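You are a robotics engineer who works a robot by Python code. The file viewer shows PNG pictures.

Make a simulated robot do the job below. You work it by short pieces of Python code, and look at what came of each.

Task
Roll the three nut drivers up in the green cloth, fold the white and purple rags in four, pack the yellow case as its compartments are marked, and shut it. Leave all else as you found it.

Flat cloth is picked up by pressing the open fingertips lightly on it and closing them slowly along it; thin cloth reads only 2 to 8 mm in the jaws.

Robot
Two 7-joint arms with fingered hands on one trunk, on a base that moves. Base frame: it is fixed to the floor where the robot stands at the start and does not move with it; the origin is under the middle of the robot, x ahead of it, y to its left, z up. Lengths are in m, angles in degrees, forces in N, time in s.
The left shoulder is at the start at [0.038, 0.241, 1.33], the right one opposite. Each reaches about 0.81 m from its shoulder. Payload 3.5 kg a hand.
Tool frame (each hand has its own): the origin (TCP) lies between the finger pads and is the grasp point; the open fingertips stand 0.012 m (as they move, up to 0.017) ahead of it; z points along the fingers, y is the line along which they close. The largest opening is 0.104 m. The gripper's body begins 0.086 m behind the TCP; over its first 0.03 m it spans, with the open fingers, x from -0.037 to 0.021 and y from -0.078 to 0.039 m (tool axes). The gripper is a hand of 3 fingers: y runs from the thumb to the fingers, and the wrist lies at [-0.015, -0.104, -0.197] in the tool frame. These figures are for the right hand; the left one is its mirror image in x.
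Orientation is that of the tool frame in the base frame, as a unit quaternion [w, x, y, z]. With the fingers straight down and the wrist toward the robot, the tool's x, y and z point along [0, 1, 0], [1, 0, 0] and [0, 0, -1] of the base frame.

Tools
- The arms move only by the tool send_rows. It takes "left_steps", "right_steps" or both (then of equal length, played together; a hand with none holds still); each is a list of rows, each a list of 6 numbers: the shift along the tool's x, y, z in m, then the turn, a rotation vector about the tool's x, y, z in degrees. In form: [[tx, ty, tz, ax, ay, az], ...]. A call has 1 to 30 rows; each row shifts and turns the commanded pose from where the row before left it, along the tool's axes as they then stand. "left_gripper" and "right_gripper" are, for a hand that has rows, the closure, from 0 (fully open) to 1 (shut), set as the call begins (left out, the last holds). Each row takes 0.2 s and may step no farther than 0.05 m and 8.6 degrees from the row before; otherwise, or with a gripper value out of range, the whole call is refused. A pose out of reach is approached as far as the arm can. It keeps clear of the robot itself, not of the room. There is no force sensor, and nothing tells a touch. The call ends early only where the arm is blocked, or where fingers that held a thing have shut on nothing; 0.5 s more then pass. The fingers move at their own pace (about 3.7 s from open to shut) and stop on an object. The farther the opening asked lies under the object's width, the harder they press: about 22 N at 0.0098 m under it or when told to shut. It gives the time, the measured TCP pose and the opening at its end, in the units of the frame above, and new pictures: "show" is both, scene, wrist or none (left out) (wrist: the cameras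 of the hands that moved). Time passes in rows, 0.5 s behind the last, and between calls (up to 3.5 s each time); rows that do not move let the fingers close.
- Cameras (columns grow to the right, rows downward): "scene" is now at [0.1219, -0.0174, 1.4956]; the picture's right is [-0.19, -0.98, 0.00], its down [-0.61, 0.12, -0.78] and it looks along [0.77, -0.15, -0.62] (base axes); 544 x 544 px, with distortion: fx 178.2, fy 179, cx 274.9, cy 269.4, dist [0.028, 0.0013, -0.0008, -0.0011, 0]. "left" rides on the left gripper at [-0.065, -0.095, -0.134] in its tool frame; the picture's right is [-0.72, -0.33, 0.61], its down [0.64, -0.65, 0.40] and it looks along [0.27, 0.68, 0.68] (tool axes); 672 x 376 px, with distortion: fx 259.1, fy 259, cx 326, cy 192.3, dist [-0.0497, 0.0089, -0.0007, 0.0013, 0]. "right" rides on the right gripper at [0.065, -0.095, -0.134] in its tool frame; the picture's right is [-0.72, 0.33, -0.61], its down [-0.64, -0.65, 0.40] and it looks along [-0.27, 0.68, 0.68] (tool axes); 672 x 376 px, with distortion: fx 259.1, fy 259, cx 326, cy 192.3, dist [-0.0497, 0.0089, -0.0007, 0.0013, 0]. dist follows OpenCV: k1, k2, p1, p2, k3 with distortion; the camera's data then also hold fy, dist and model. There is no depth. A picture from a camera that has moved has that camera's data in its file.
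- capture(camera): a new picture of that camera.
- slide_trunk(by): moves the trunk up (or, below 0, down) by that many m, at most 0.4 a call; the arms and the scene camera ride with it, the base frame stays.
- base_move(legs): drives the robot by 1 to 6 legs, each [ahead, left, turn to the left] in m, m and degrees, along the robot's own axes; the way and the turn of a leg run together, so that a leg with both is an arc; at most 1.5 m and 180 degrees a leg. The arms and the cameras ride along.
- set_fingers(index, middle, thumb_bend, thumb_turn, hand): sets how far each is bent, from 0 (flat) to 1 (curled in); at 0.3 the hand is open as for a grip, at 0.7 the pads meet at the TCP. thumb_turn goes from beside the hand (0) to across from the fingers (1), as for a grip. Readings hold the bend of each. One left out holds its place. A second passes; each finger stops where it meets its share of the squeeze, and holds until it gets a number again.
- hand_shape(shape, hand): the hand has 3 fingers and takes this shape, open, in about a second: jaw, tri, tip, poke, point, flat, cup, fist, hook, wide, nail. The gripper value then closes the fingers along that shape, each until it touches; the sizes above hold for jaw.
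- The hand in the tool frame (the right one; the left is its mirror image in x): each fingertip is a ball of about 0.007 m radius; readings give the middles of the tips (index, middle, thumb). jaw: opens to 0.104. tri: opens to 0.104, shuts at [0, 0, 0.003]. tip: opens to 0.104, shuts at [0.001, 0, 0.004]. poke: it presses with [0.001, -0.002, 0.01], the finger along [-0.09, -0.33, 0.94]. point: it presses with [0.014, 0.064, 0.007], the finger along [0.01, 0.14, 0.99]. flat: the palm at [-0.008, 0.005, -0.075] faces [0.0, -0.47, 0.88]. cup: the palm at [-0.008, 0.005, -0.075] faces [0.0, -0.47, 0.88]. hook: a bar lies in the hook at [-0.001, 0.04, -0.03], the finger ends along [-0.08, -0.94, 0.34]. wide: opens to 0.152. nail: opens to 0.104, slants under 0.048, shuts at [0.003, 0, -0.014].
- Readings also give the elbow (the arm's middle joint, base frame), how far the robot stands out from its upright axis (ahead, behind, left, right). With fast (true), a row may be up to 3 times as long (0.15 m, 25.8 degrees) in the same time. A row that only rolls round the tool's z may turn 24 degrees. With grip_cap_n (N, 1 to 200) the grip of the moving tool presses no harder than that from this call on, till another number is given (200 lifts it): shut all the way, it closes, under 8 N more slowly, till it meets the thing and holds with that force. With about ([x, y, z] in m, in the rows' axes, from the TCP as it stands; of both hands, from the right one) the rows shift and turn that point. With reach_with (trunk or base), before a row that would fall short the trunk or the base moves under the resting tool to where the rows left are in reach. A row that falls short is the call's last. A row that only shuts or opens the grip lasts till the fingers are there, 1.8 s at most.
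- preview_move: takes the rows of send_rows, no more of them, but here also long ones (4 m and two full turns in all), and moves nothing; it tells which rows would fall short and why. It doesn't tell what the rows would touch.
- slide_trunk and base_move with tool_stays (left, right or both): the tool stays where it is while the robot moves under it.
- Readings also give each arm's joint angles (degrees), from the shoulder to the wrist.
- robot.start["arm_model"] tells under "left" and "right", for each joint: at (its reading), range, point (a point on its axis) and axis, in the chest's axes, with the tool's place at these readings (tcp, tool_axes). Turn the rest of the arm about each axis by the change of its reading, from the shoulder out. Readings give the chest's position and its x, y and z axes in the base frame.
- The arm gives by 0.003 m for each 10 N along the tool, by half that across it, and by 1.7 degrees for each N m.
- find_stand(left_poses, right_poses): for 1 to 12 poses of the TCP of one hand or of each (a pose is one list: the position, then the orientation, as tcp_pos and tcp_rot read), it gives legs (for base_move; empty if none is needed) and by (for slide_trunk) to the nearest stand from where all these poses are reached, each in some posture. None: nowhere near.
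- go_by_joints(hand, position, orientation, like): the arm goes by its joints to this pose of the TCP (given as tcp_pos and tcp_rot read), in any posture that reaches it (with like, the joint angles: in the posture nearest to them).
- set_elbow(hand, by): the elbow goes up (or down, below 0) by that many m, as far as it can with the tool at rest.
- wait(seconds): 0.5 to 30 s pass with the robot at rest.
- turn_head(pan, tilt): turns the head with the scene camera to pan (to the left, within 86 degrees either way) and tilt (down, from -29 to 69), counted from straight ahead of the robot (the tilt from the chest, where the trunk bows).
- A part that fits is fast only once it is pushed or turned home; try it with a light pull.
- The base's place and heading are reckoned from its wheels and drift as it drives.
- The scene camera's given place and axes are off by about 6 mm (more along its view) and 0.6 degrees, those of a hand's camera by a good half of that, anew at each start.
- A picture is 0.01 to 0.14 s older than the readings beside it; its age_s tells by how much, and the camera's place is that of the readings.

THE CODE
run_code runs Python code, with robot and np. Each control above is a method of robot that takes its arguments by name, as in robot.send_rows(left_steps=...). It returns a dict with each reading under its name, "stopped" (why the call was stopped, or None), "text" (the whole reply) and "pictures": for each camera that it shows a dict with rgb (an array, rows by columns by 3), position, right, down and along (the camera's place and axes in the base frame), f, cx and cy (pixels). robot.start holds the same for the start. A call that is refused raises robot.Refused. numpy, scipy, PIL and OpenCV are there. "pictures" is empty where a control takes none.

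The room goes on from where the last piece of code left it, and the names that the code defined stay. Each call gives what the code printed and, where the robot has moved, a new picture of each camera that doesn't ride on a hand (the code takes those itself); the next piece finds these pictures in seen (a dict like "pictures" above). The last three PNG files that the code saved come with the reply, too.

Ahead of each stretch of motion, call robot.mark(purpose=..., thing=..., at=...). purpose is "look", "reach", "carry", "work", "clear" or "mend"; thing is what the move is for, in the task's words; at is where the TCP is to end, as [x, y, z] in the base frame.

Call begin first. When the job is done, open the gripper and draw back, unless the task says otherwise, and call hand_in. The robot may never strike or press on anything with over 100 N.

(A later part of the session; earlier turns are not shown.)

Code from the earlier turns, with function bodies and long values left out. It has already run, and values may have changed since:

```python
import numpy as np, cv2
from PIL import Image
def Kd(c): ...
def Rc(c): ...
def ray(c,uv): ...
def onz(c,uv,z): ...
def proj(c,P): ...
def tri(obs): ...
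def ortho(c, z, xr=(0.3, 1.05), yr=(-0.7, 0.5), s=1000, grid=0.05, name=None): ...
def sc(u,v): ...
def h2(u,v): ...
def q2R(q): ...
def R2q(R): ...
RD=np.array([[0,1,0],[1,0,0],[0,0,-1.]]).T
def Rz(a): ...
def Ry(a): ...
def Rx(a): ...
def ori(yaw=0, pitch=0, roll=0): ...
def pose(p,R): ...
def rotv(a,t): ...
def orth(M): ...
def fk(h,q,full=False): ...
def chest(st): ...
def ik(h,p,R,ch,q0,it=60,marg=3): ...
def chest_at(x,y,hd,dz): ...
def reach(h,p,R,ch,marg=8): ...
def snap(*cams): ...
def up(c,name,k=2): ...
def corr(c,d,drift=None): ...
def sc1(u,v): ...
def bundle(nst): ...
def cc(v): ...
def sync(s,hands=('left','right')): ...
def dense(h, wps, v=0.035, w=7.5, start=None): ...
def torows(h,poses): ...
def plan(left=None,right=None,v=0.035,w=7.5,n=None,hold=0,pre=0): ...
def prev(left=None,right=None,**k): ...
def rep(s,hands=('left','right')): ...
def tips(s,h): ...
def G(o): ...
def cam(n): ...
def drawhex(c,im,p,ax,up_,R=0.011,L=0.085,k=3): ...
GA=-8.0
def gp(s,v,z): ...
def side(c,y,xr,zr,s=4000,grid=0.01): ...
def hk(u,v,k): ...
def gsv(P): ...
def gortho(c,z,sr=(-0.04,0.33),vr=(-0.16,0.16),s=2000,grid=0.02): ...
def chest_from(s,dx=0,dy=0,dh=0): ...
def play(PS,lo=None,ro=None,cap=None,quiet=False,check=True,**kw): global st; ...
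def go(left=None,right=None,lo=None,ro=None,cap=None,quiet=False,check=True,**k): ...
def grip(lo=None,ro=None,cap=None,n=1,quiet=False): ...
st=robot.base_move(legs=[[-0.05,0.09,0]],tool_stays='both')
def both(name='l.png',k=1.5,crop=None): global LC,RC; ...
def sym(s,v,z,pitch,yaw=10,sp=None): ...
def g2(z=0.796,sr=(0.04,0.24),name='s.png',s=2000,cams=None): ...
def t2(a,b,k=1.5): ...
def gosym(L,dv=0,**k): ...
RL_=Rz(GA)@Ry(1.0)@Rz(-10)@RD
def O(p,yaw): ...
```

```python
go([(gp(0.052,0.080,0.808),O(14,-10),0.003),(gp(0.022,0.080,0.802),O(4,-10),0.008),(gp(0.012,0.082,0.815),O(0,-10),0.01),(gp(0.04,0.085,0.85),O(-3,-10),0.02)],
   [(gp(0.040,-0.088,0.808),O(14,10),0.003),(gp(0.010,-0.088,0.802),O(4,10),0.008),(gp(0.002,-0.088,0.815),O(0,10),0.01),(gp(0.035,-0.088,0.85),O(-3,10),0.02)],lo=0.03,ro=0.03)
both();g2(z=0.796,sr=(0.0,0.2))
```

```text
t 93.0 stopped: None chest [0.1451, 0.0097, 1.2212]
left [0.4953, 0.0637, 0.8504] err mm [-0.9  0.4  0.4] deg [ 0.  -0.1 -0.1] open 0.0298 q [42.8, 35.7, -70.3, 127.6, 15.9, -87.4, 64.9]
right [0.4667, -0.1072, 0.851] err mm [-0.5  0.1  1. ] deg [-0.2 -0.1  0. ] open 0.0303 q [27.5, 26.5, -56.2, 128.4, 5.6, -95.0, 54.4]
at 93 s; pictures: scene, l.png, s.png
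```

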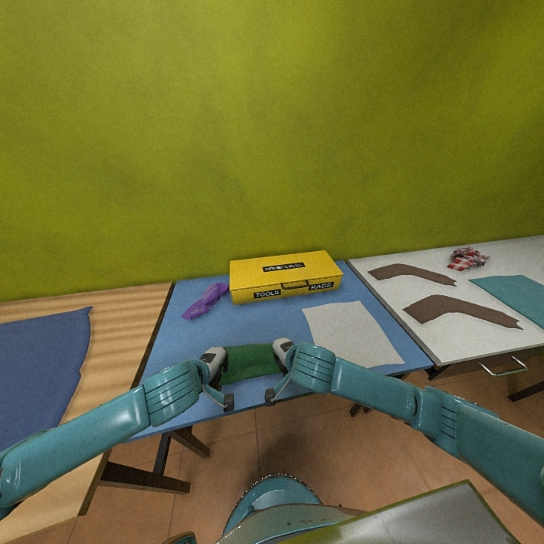

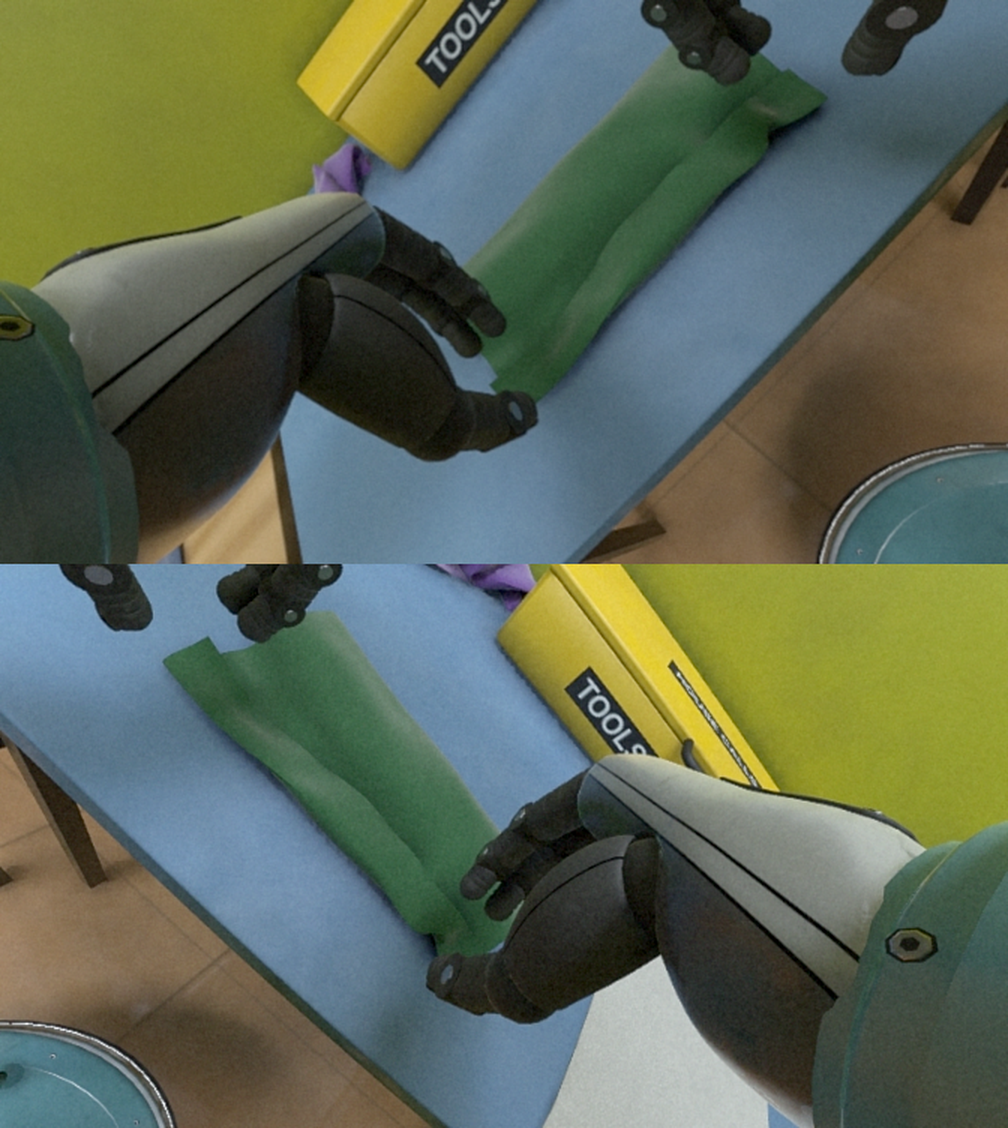

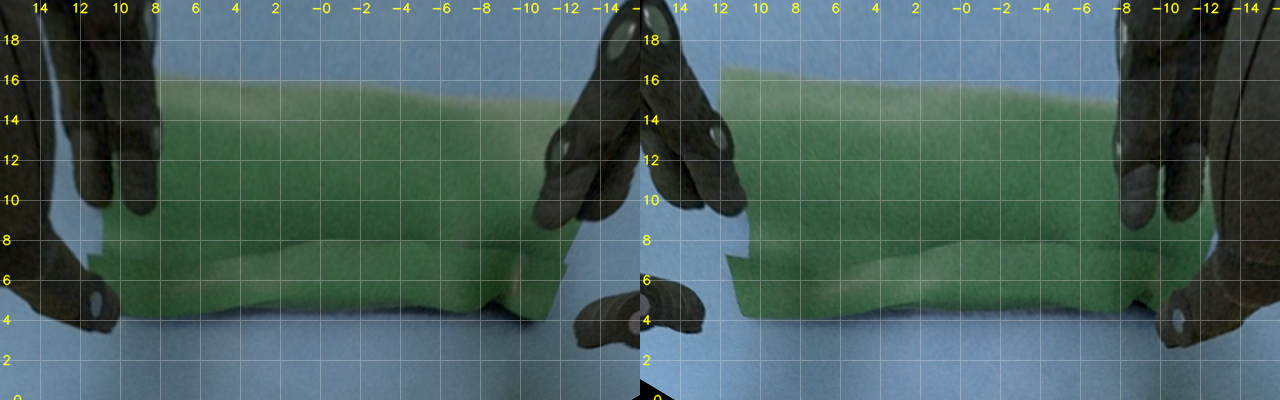

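```python
def O2(p,yaw,lean,base=GA-4): return Rz(base)@Ry(-p)@Rx(lean)@Rz(yaw)@RD
print((O2(0,-6,-10)@np.array([0,0,-1.])))
robot.mark(purpose='reach',thing='green roll',at=list(gp(0.117,-0.06,0.797)))
Lw=[(gp(0.10,0.06,0.855),O2(0,-6,-8),0.01),(gp(0.127,0.05,0.835),O2(0,-6,-10),0.01)]
Rw=[(gp(0.095,-0.068,0.855),O2(0,6,8),0.01),(gp(0.117,-0.06,0.835),O2(0,6,10),0.01)]
prev(Lw+[(gp(0.127,0.05,0.797),None),(gp(0.2,0.22,0.86),O2(25,-6,-10,GA)),(gp(0.2,0.22,0.80),O2(5,-6,-10,GA))],Rw+[(gp(0.117,-0.06,0.797),None),(gp(0.2,0.11,0.86),O2(25,6,10,GA)),(gp(0.2,0.11,0.80),O2(5,6,10,GA))])
```

```text
[0.0361 0.1699 0.9848]
21 rows: every row is in reach
left fingertips at the last pose, as now bent (base frame): [[0.693, 0.163, 0.799], [0.698, 0.179, 0.797], [0.651, 0.18, 0.795]]
right fingertips at the last pose, as now bent (base frame): [[0.681, 0.072, 0.8], [0.68, 0.055, 0.797], [0.636, 0.067, 0.795]]
at 93 s; pictures: scene
```

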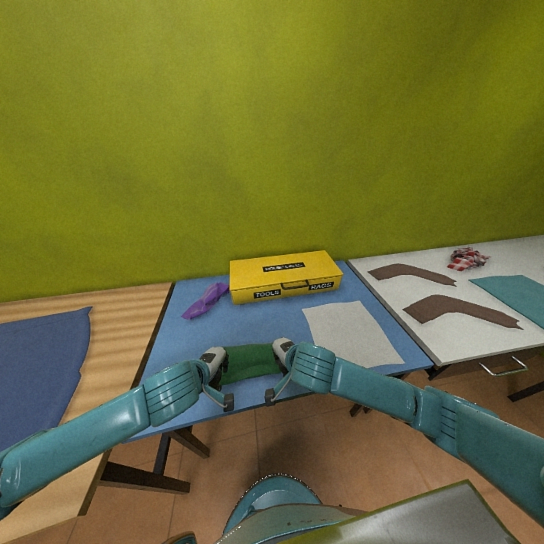

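```python
go(Lw,Rw,lo=0.074,ro=0.074,n=8)
both('r.png');g2(z=0.796,sr=(0.0,0.2))
```

```text
t 95.1 stopped: None chest [0.1454, 0.0098, 1.2211]
left [0.5771, 0.0171, 0.8352] err mm [-0.4  0.6  0.2] deg [0. 0. 0.] open 0.0738 q [45.5, 30.2, -66.1, 108.4, 20.4, -67.8, 61.6]
right [0.552, -0.0903, 0.8355] err mm [-0.3  0.7  0.5] deg [ 0.  -0.1  0.1] open 0.0744 q [29.2, 20.6, -50.2, 112.2, 5.1, -80.0, 58.6]
at 95 s; pictures: scene, r.png, s.png
```

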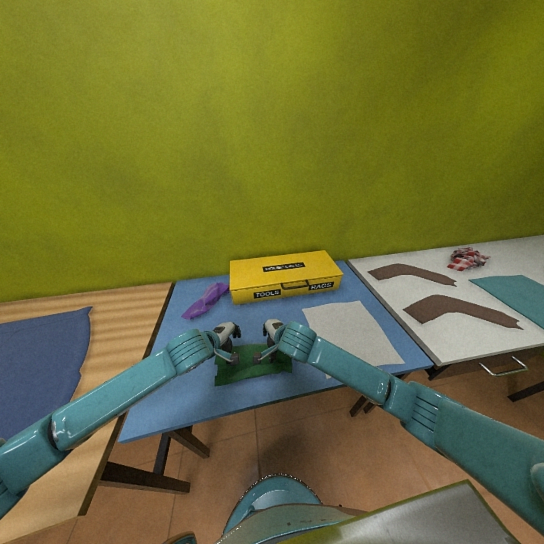

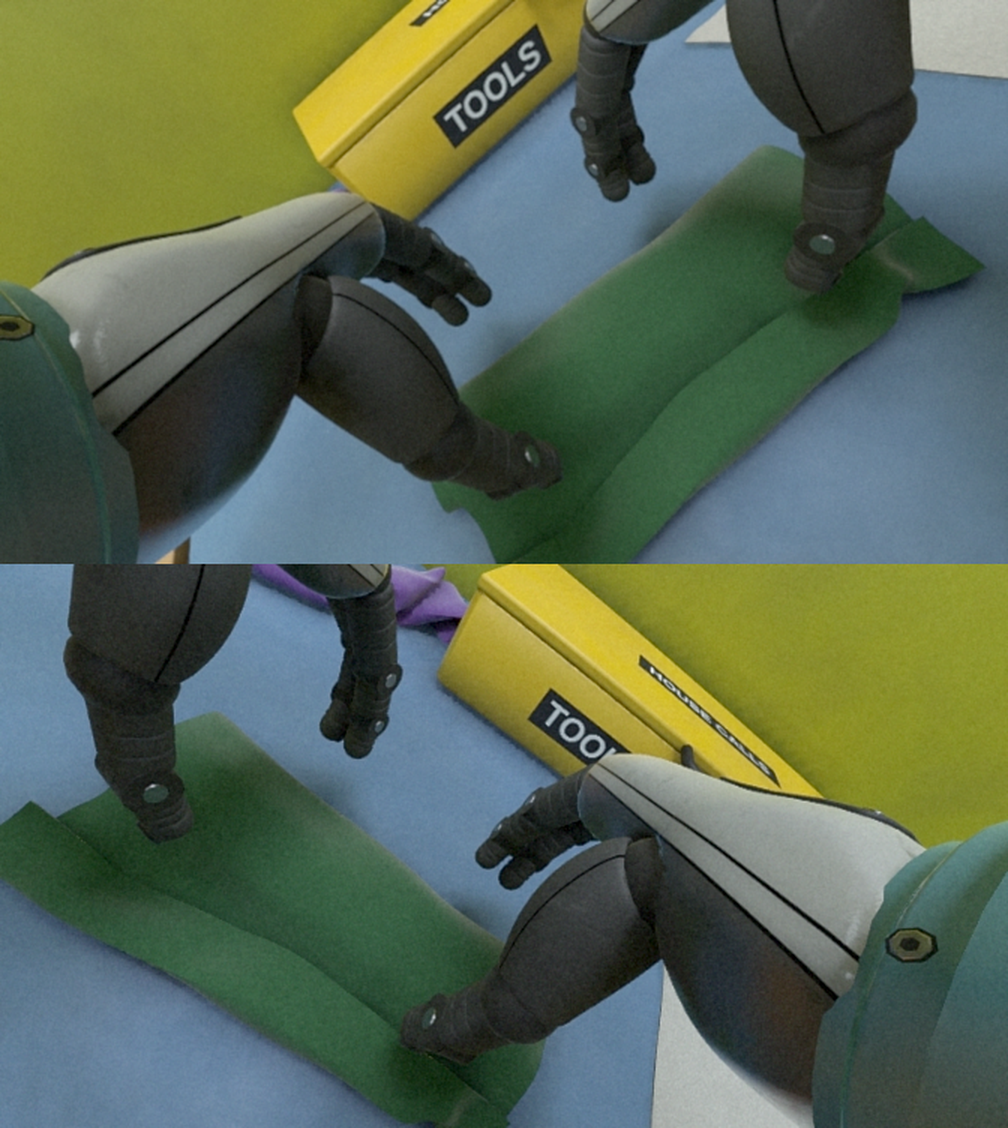

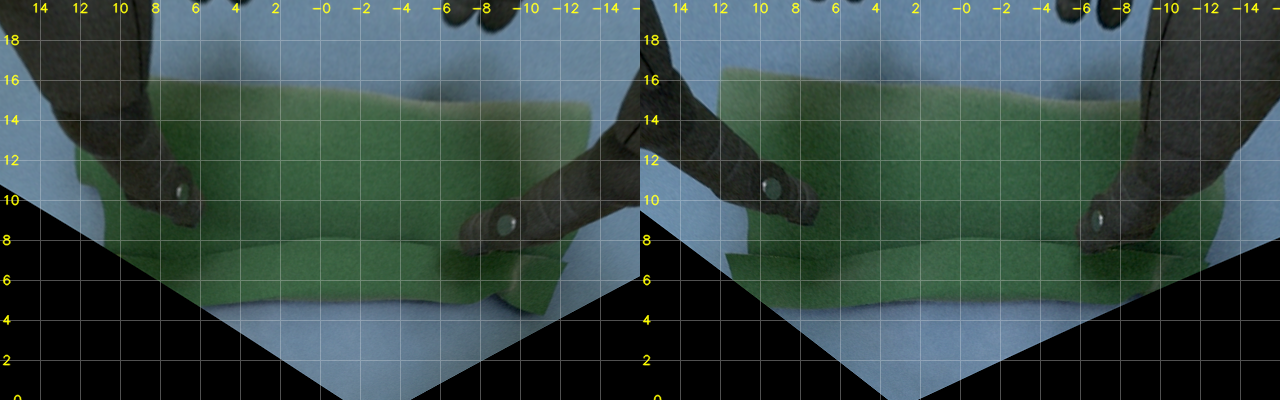

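```python
go([(gp(0.128,0.05,0.812),O2(-4,-6,-10),0.012),(gp(0.128,0.05,0.7985),None,0.005)],[(gp(0.1215,-0.06,0.815),O2(-9,6,10),0.012),(gp(0.1215,-0.06,0.8015),None,0.005)],lo=0.066,ro=0.068)
print([np.r_[gsv(t),t[2]] for h in('left','right') for t in tips(st,h)])
both('r.png')
go([(gp(0.127,0.05,0.798),None)],[(gp(0.118,-0.06,0.800),None)],n=4,hold=4,lo=0.0,ro=0.0,cap=8)
print([np.r_[gsv(t),t[2]] for h in('left','right') for t in tips(st,h)])
both()
```

```text
t 96.5 stopped: None chest [0.1453, 0.0097, 1.2218]
left [0.5776, 0.0165, 0.798] err mm [-0.9  0.1 -0.5] deg [ 0.1 -0.4  0. ] open 0.0655 q [44.3, 28.1, -67.0, 100.9, 22.3, -63.8, 59.5]
right [0.5569, -0.0914, 0.802] err mm [0.1 0.2 0.5] deg [ 0.2 -0.2 -0.1] open 0.0679 q [31.7, 19.0, -49.1, 102.3, 14.4, -77.9, 56.2]
[array([0.1649, 0.0366, 0.7934]), array([0.1677, 0.0533, 0.7899]), array([0.0874, 0.0562, 0.7967]), array([ 0.1607, -0.0508,  0.7941]), array([ 0.1622, -0.0685,  0.791 ]), array([ 0.0797, -0.0604,  0.8047])]
t 101.3 stopped: None chest [0.145, 0.0096, 1.2218]
left [0.5768, 0.0165, 0.7982] err mm [-0.7 -0.   0.2] deg [-0.  -0.3 -0.1] open 0.01 q [44.3, 28.2, -67.0, 101.1, 22.4, -63.8, 59.4]
right [0.5534, -0.0909, 0.8009] err mm [0.1 0.2 0.9] deg [ 0.2 -0.3 -0.2] open 0.0097 q [31.2, 19.1, -49.2, 102.9, 14.0, -78.1, 56.6]
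[array([0.1318, 0.0416, 0.795 ]), array([0.133 , 0.0582, 0.7901]), array([0.099 , 0.0533, 0.7952]), array([ 0.1203, -0.0519,  0.7983]), array([ 0.1171, -0.0698,  0.7948]), array([ 0.084 , -0.0588,  0.8014])]
at 101 s; pictures: scene, r.png, l.png
```

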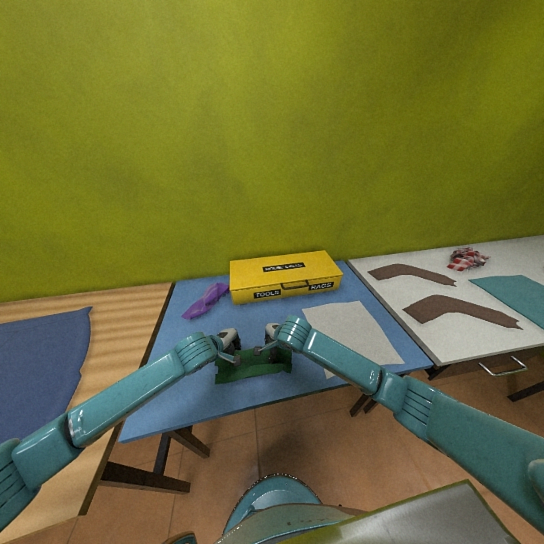

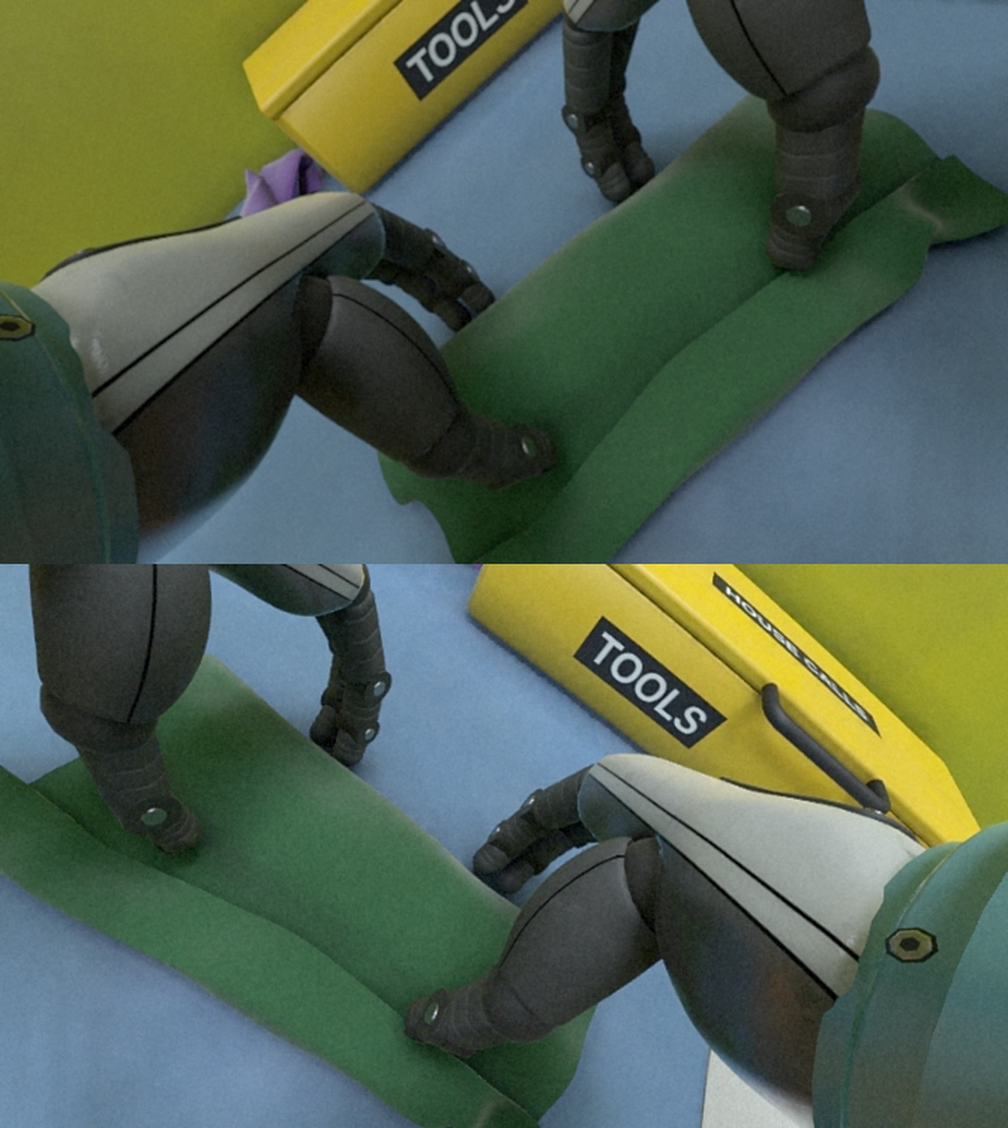

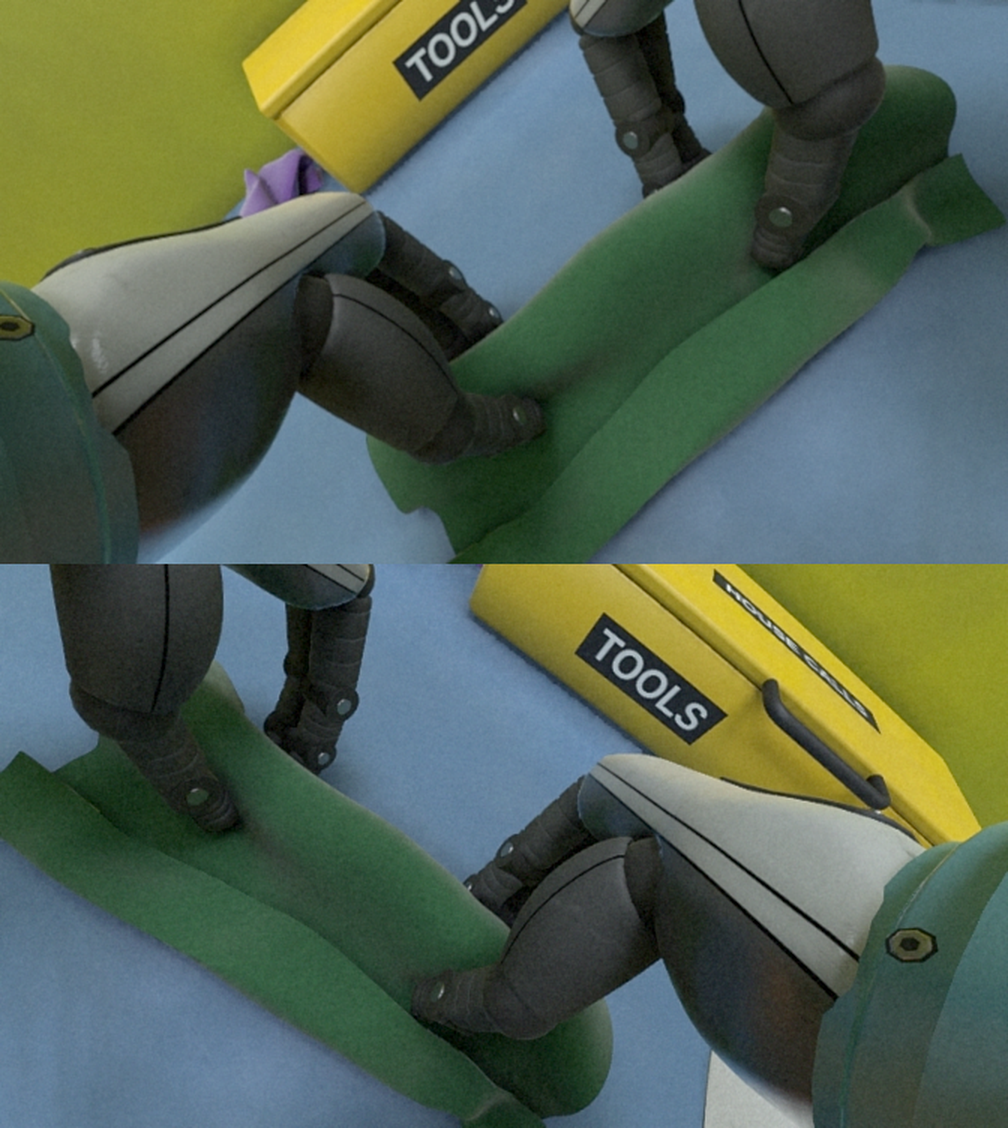

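```python
robot.mark(purpose='work',thing='green roll, turned onto its loose end',at=list(gp(0.2,0.11,0.80)))
go([(gp(0.127,0.05,0.812),None,0.006),(gp(0.135,0.055,0.865),O2(4,-6,-10),0.012)],[(gp(0.118,-0.06,0.814),None,0.006),(gp(0.132,-0.055,0.865),O2(2,6,10),0.012)])
print([np.r_[gsv(t),t[2]] for h in('left','right') for t in tips(st,h)])
both()
SC=cam('scene');Image.fromarray(SC['rgb'][290:420,180:330]).resize((900,780),Image.LANCZOS).save('s.png')
```

```text
t 103.4 stopped: None chest [0.1456, 0.0095, 1.2215]
left [0.5861, 0.0207, 0.8646] err mm [-0.   0.3 -0.4] deg [ 0.   0.2 -0.1] open 0.0091 q [46.8, 32.0, -65.0, 112.4, 19.3, -68.9, 62.0]
right [0.5673, -0.0879, 0.8652] err mm [-0.6  0.2  0.2] deg [ 0.2 -0.  -0. ] open 0.0059 q [32.8, 19.6, -49.8, 113.3, 6.0, -83.0, 58.2]
[array([0.1408, 0.047 , 0.8623]), array([0.1391, 0.0627, 0.8568]), array([0.1102, 0.0585, 0.8578]), array([ 0.1325, -0.0476,  0.862 ]), array([ 0.1281, -0.0654,  0.8609]), array([ 0.1047, -0.0543,  0.861 ])]
at 104 s; pictures: scene, l.png, s.png
```

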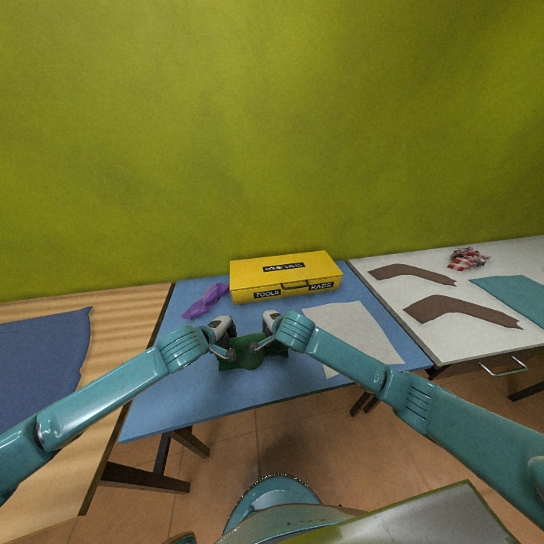

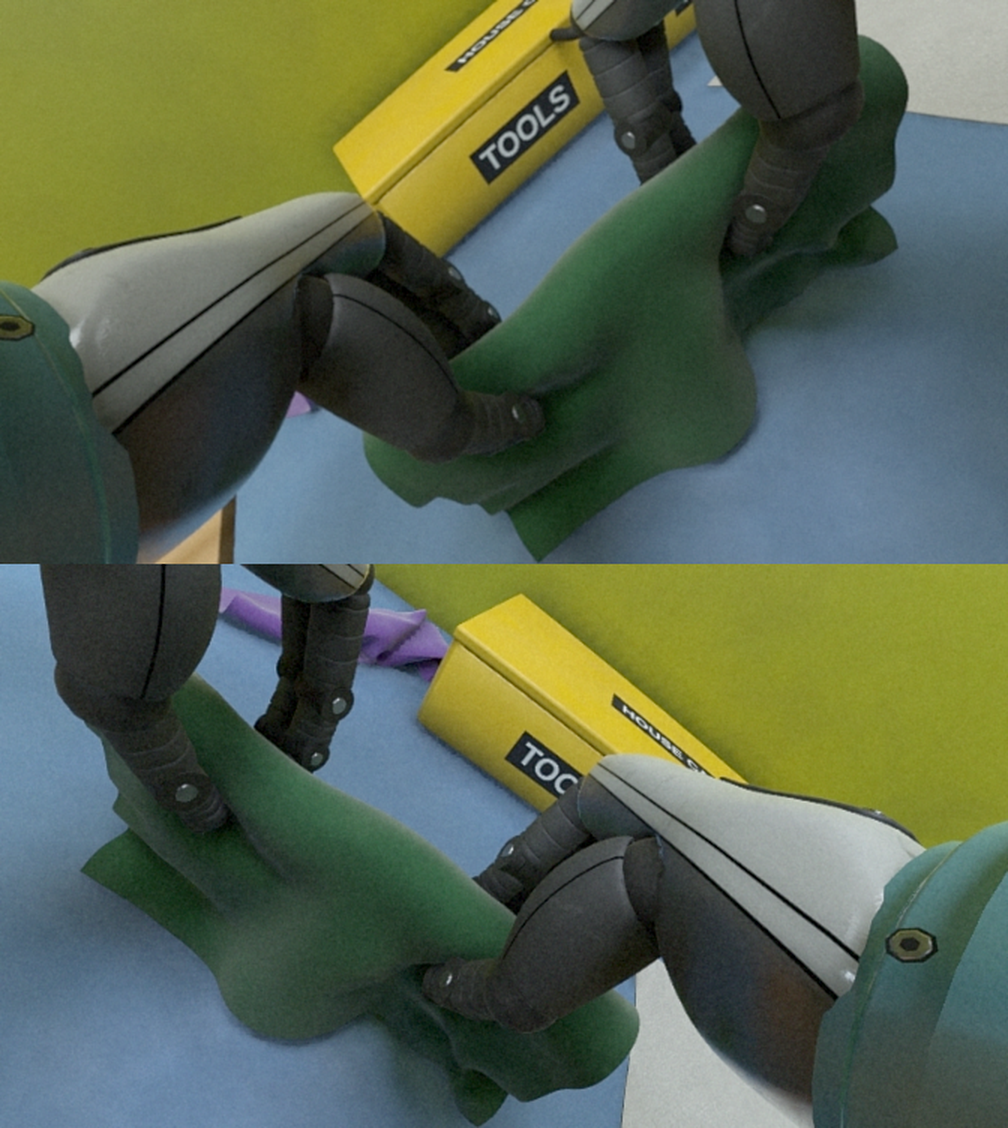

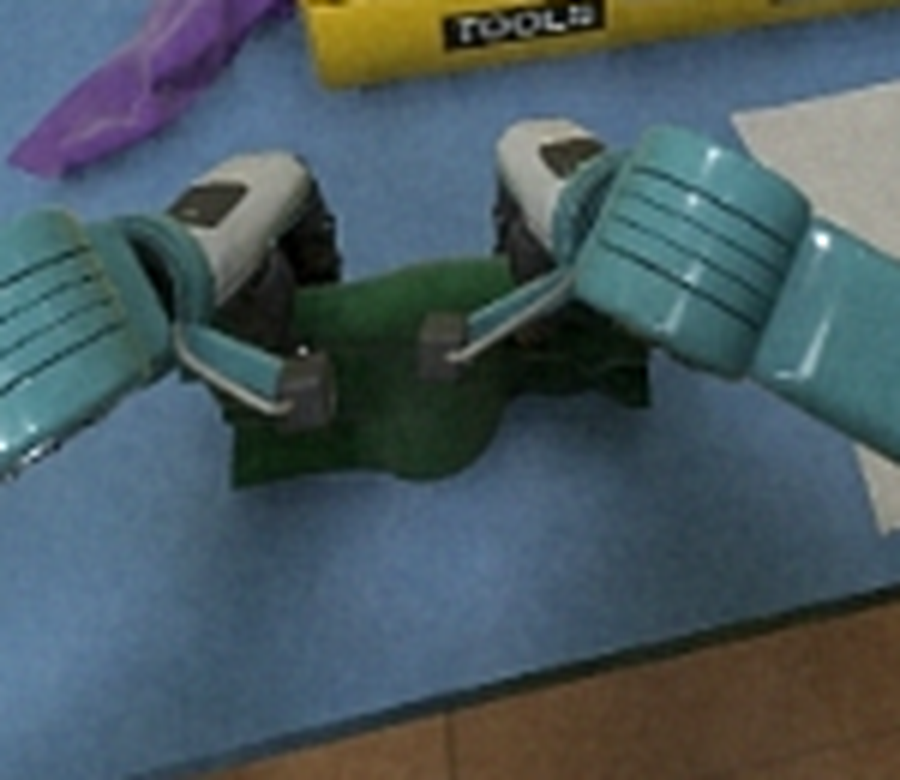

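```python
t2((540,562),(80,872));t2((897,248),(492,1127));t2((735,447),(262,1036));t2((620,490),(190,955));t2((507,513),(130,830))
up(LC,'l.png');up(RC,'r.png')
```

```text
[0.0877 0.1074 0.7864] [0.0002, 0.0002]
[ 0.0939 -0.1421  0.7677] [0.0007, 0.0007]
[ 0.0769 -0.0044  0.7602] [0.0001, 0.0001]
[0.0972 0.0564 0.7483] [0.0037, 0.0037]
[0.1146 0.1091 0.792 ] [0.0002, 0.0002]
at 104 s; pictures: l.png, r.png
```

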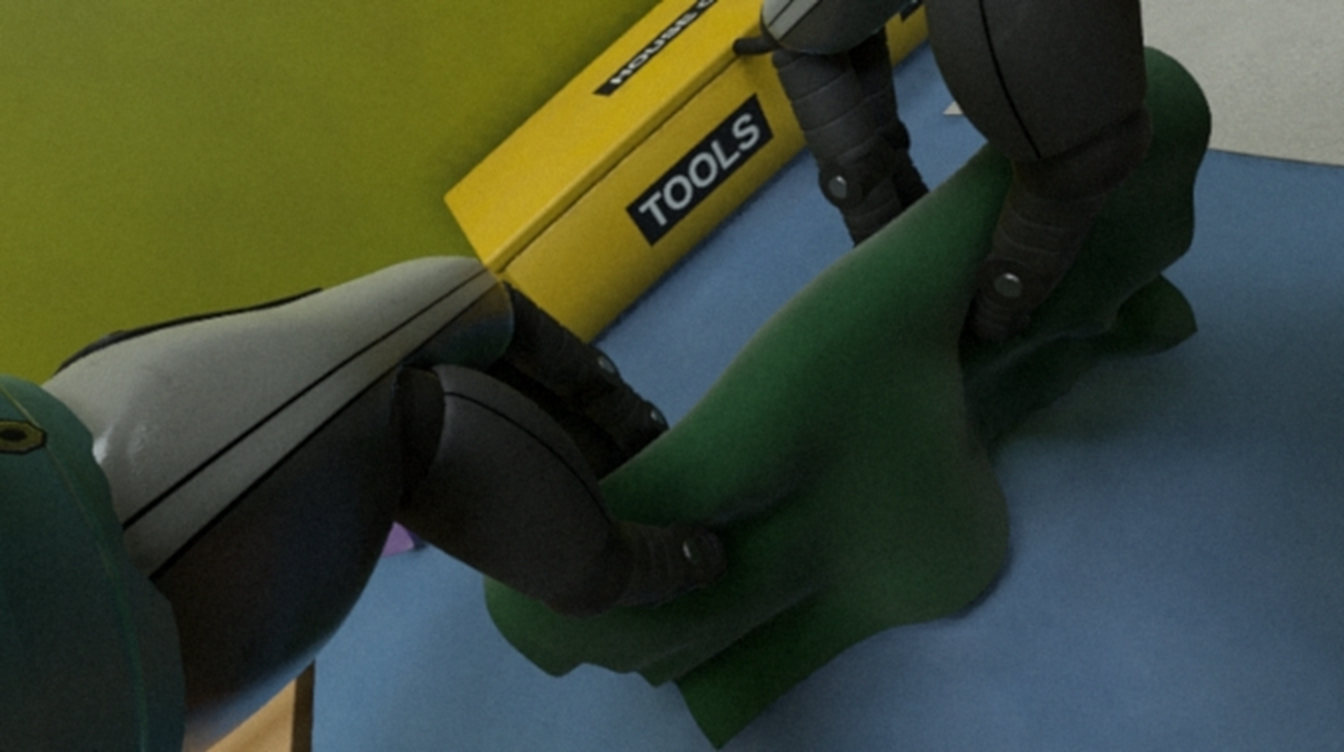

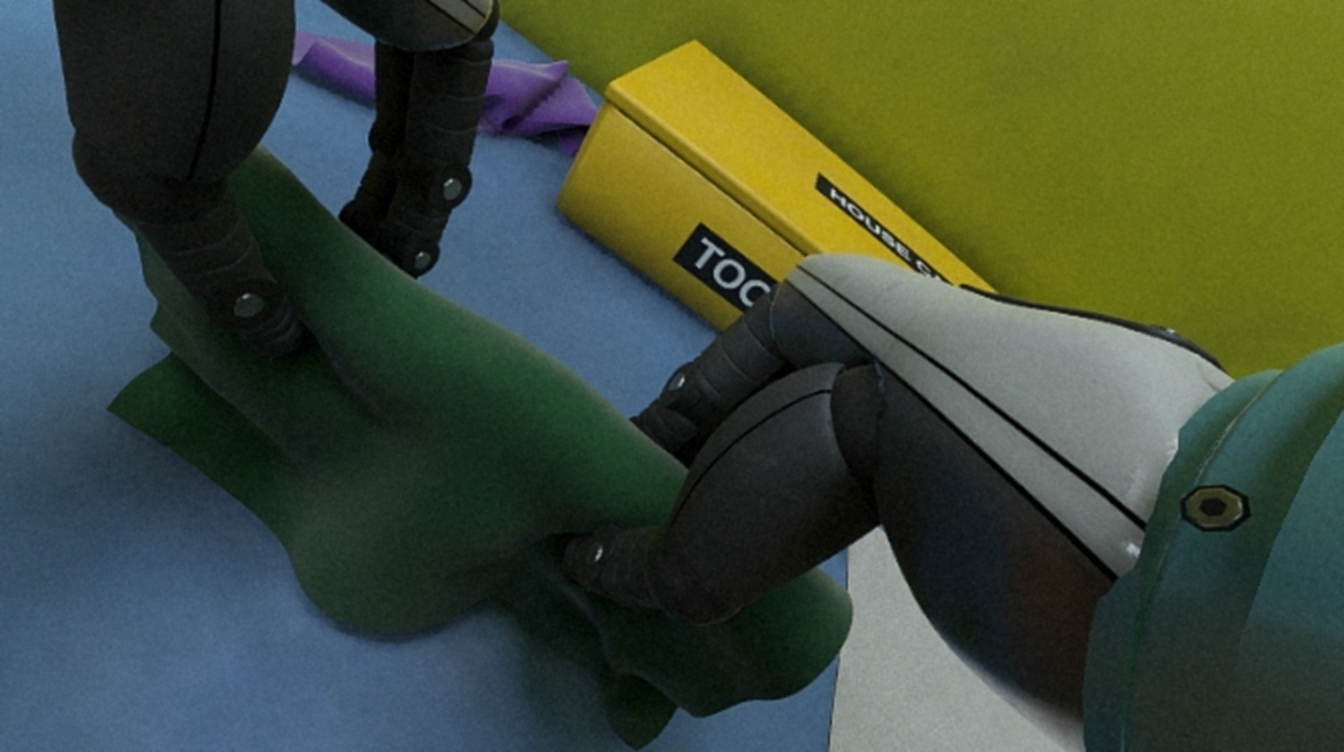

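```python
def rollpose(s,vc,z,p,sp):
    return (gp(s+0.002,vc+0.055,z),O2(p,-6,-10,GA-1),sp),(gp(s-0.002,vc-0.055,z),O2(p-2,6,10,GA-1),sp)
def goroll(L,only=False,**k):
    W=[rollpose(*x) for x in L]
    return (prev if only else go)([w[0] for w in W],[w[1] for w in W],**k)
P1=[(0.16,0.03,0.897,8,0.018),(0.225,0.165,0.897,15,0.025)]
P2=[(0.215,0.168,0.874,15,0.01),(0.165,0.168,0.862,15,0.012),(0.125,0.168,0.835,12,0.012)]
goroll(P1+P2+[(0.10,0.168,0.812,5,0.02),(0.12,0.168,0.808,-30,0.02)],only=True,v=0.05)
```

```text
27 rows: every row is in reach
left fingertips at the last pose, as now bent (base frame): [[0.599, 0.181, 0.803], [0.597, 0.197, 0.8], [0.572, 0.194, 0.817]]
right fingertips at the last pose, as now bent (base frame): [[0.577, 0.087, 0.806], [0.571, 0.071, 0.807], [0.553, 0.082, 0.82]]
at 104 s; pictures: scene
```

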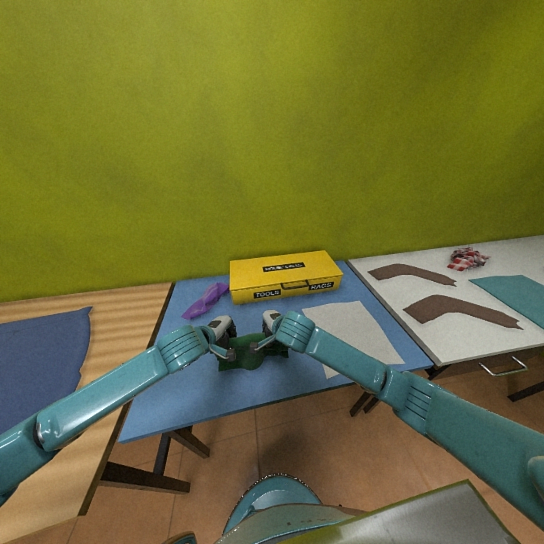

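```python
goroll(P1+P2)
print([np.r_[gsv(t),t[2]] for h in('left','right') for t in tips(st,h)])
both()
SC=cam('scene');Image.fromarray(SC['rgb'][290:420,130:280]).resize((900,780),Image.LANCZOS).save('s.png')
```

```text
t 108.4 stopped: None chest [0.1455, 0.0096, 1.2215]
left [0.6009, 0.188, 0.8353] err mm [-0.7  0.1  0.3] deg [ 0.  -0.2 -0.1] open 0.009 q [30.3, 58.8, -55.4, 115.7, 13.1, -41.0, 63.8]
right [0.5821, 0.0796, 0.8356] err mm [-0.2  0.1  0.6] deg [-0.1 -0.1  0.1] open 0.0059 q [53.3, 0.1, -84.5, 87.3, -0.6, -77.6, 87.7]
[array([0.1328, 0.215 , 0.8339]), array([0.1312, 0.2306, 0.8281]), array([0.1012, 0.2253, 0.8259]), array([0.1239, 0.1203, 0.8324]), array([0.1206, 0.1023, 0.8311]), array([0.097 , 0.112 , 0.8282])]
at 109 s; pictures: scene, l.png, s.png
```

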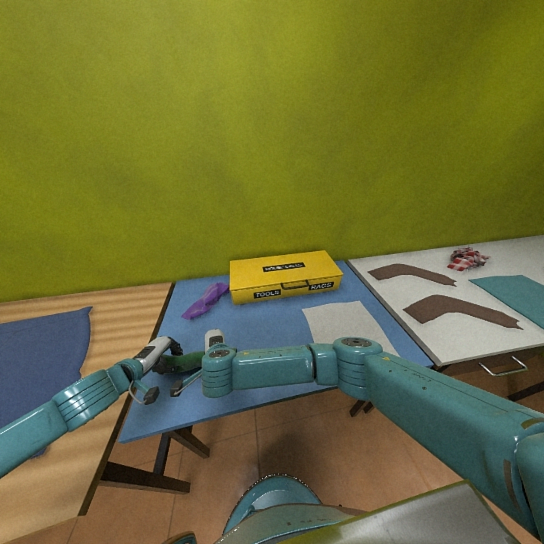

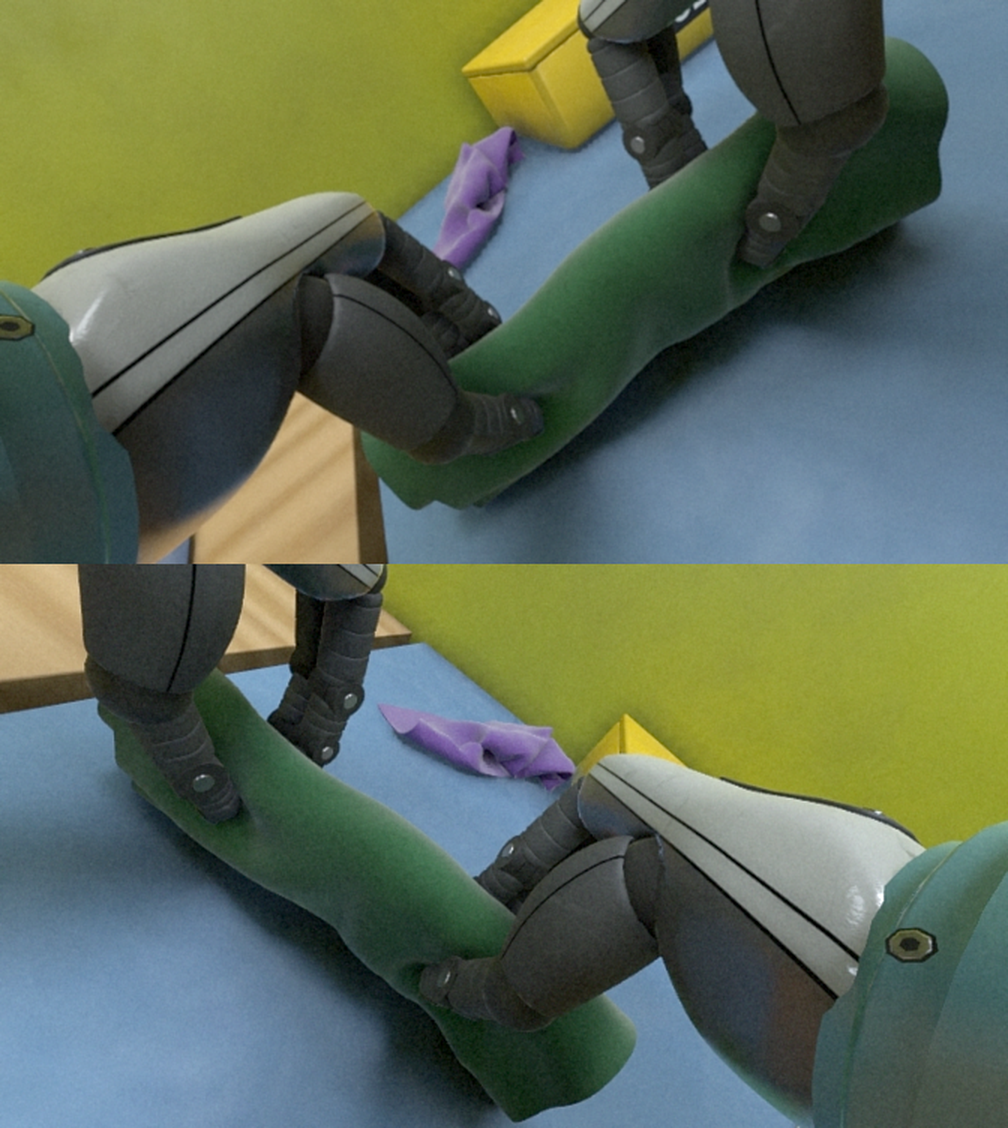

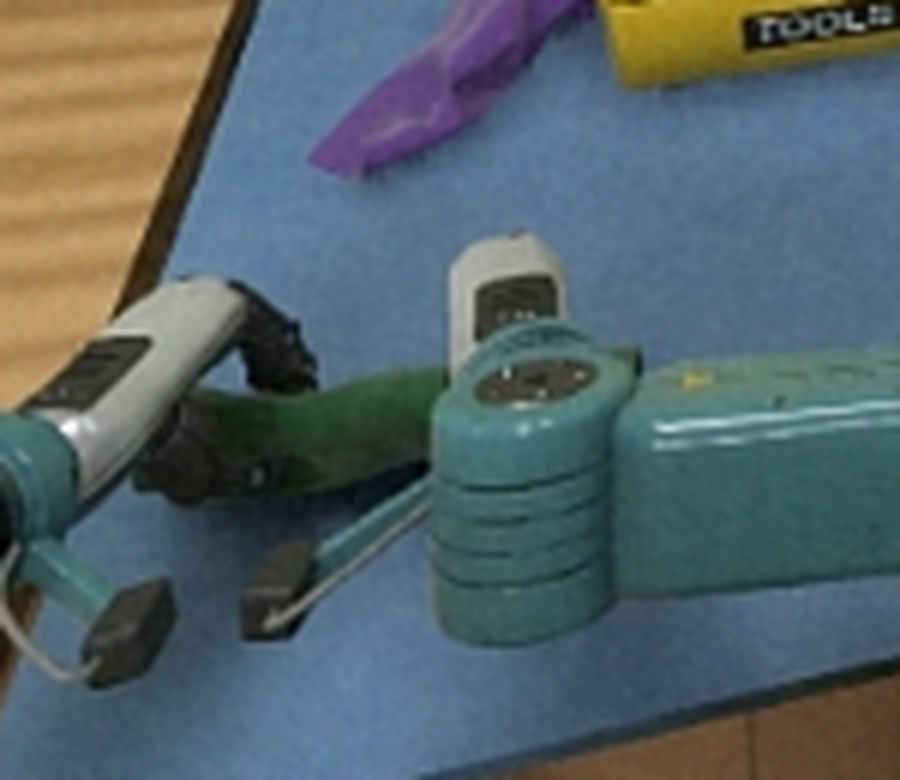

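```python
goroll([(0.098,0.168,0.815,6,0.012),(0.104,0.168,0.811,-12,0.01),(0.118,0.168,0.807,-32,0.01)])
print([np.r_[gsv(t),t[2]] for h in('left','right') for t in tips(st,h)])
both()
```

```text
t 110.7 stopped: None chest [0.1452, 0.0097, 1.2215]
left [0.5945, 0.1891, 0.8074] err mm [-0.2  0.3  0.4] deg [-0.2  0.2  0.1] open 0.0085 q [55.4, 42.8, -64.1, 83.7, 68.7, -71.9, 32.3]
right [0.5752, 0.0803, 0.8076] err mm [-0.2 -0.2  0.6] deg [-0.   0.3  0.2] open 0.0056 q [65.7, -9.2, -78.1, 50.0, 58.8, -71.0, 61.1]
[array([0.1235, 0.2153, 0.8017]), array([0.1182, 0.2326, 0.7985]), array([0.0973, 0.2251, 0.8174]), array([0.1144, 0.1201, 0.8046]), array([0.1111, 0.1021, 0.8057]), array([0.0922, 0.1116, 0.8203])]
at 111 s; pictures: scene, l.png
```

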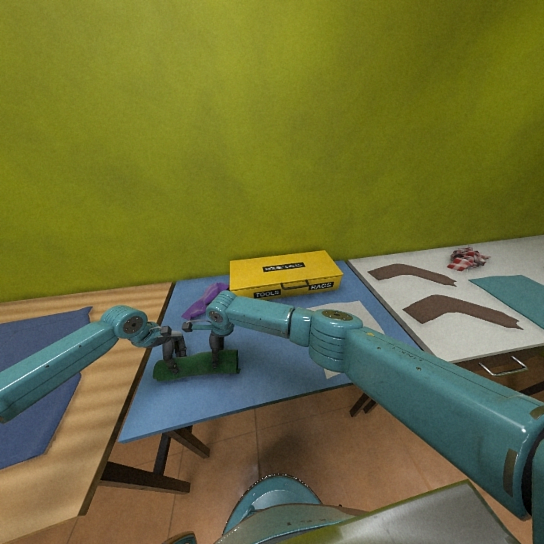

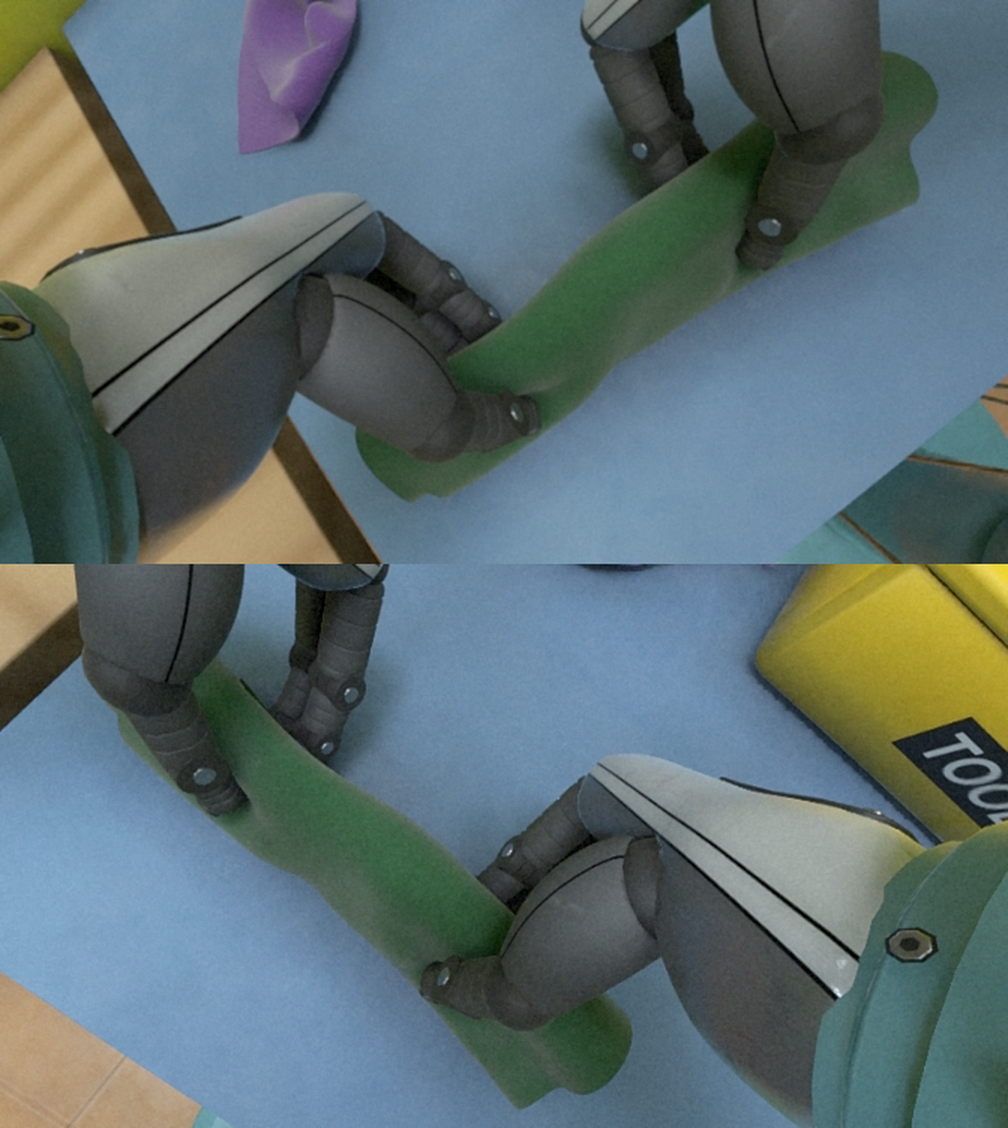

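```python
robot.mark(purpose='clear',thing='green roll',at=list(gp(0.12,0.11,0.86)))
goroll([(0.128,0.168,0.811,-14,0.0015)],lo=0.066,ro=0.066,n=9,quiet=True)
goroll([(0.124,0.168,0.83,-8,0.01),(0.11,0.168,0.865,0,0.02)])
both();
im=np.hstack([gortho(c,0.80,sr=(0.02,0.22),vr=(0.0,0.32)) for c in(LC,RC)]);Image.fromarray(im).save('s.png')
```

```text
t 114.5 stopped: None chest [0.1456, 0.0096, 1.2218]
left [0.5865, 0.1893, 0.8648] err mm [-0.2 -0.6 -0.2] deg [-0.1 -0.2  0.1] open 0.0663 q [41.2, 60.8, -57.9, 118.8, 36.2, -52.8, 55.2]
right [0.5672, 0.0818, 0.8656] err mm [-0.3  0.2  0.6] deg [ 0.2 -0.2 -0. ] open 0.067 q [70.3, 0.9, -92.7, 90.3, 27.0, -78.1, 96.0]
at 115 s; pictures: scene, l.png, s.png
```

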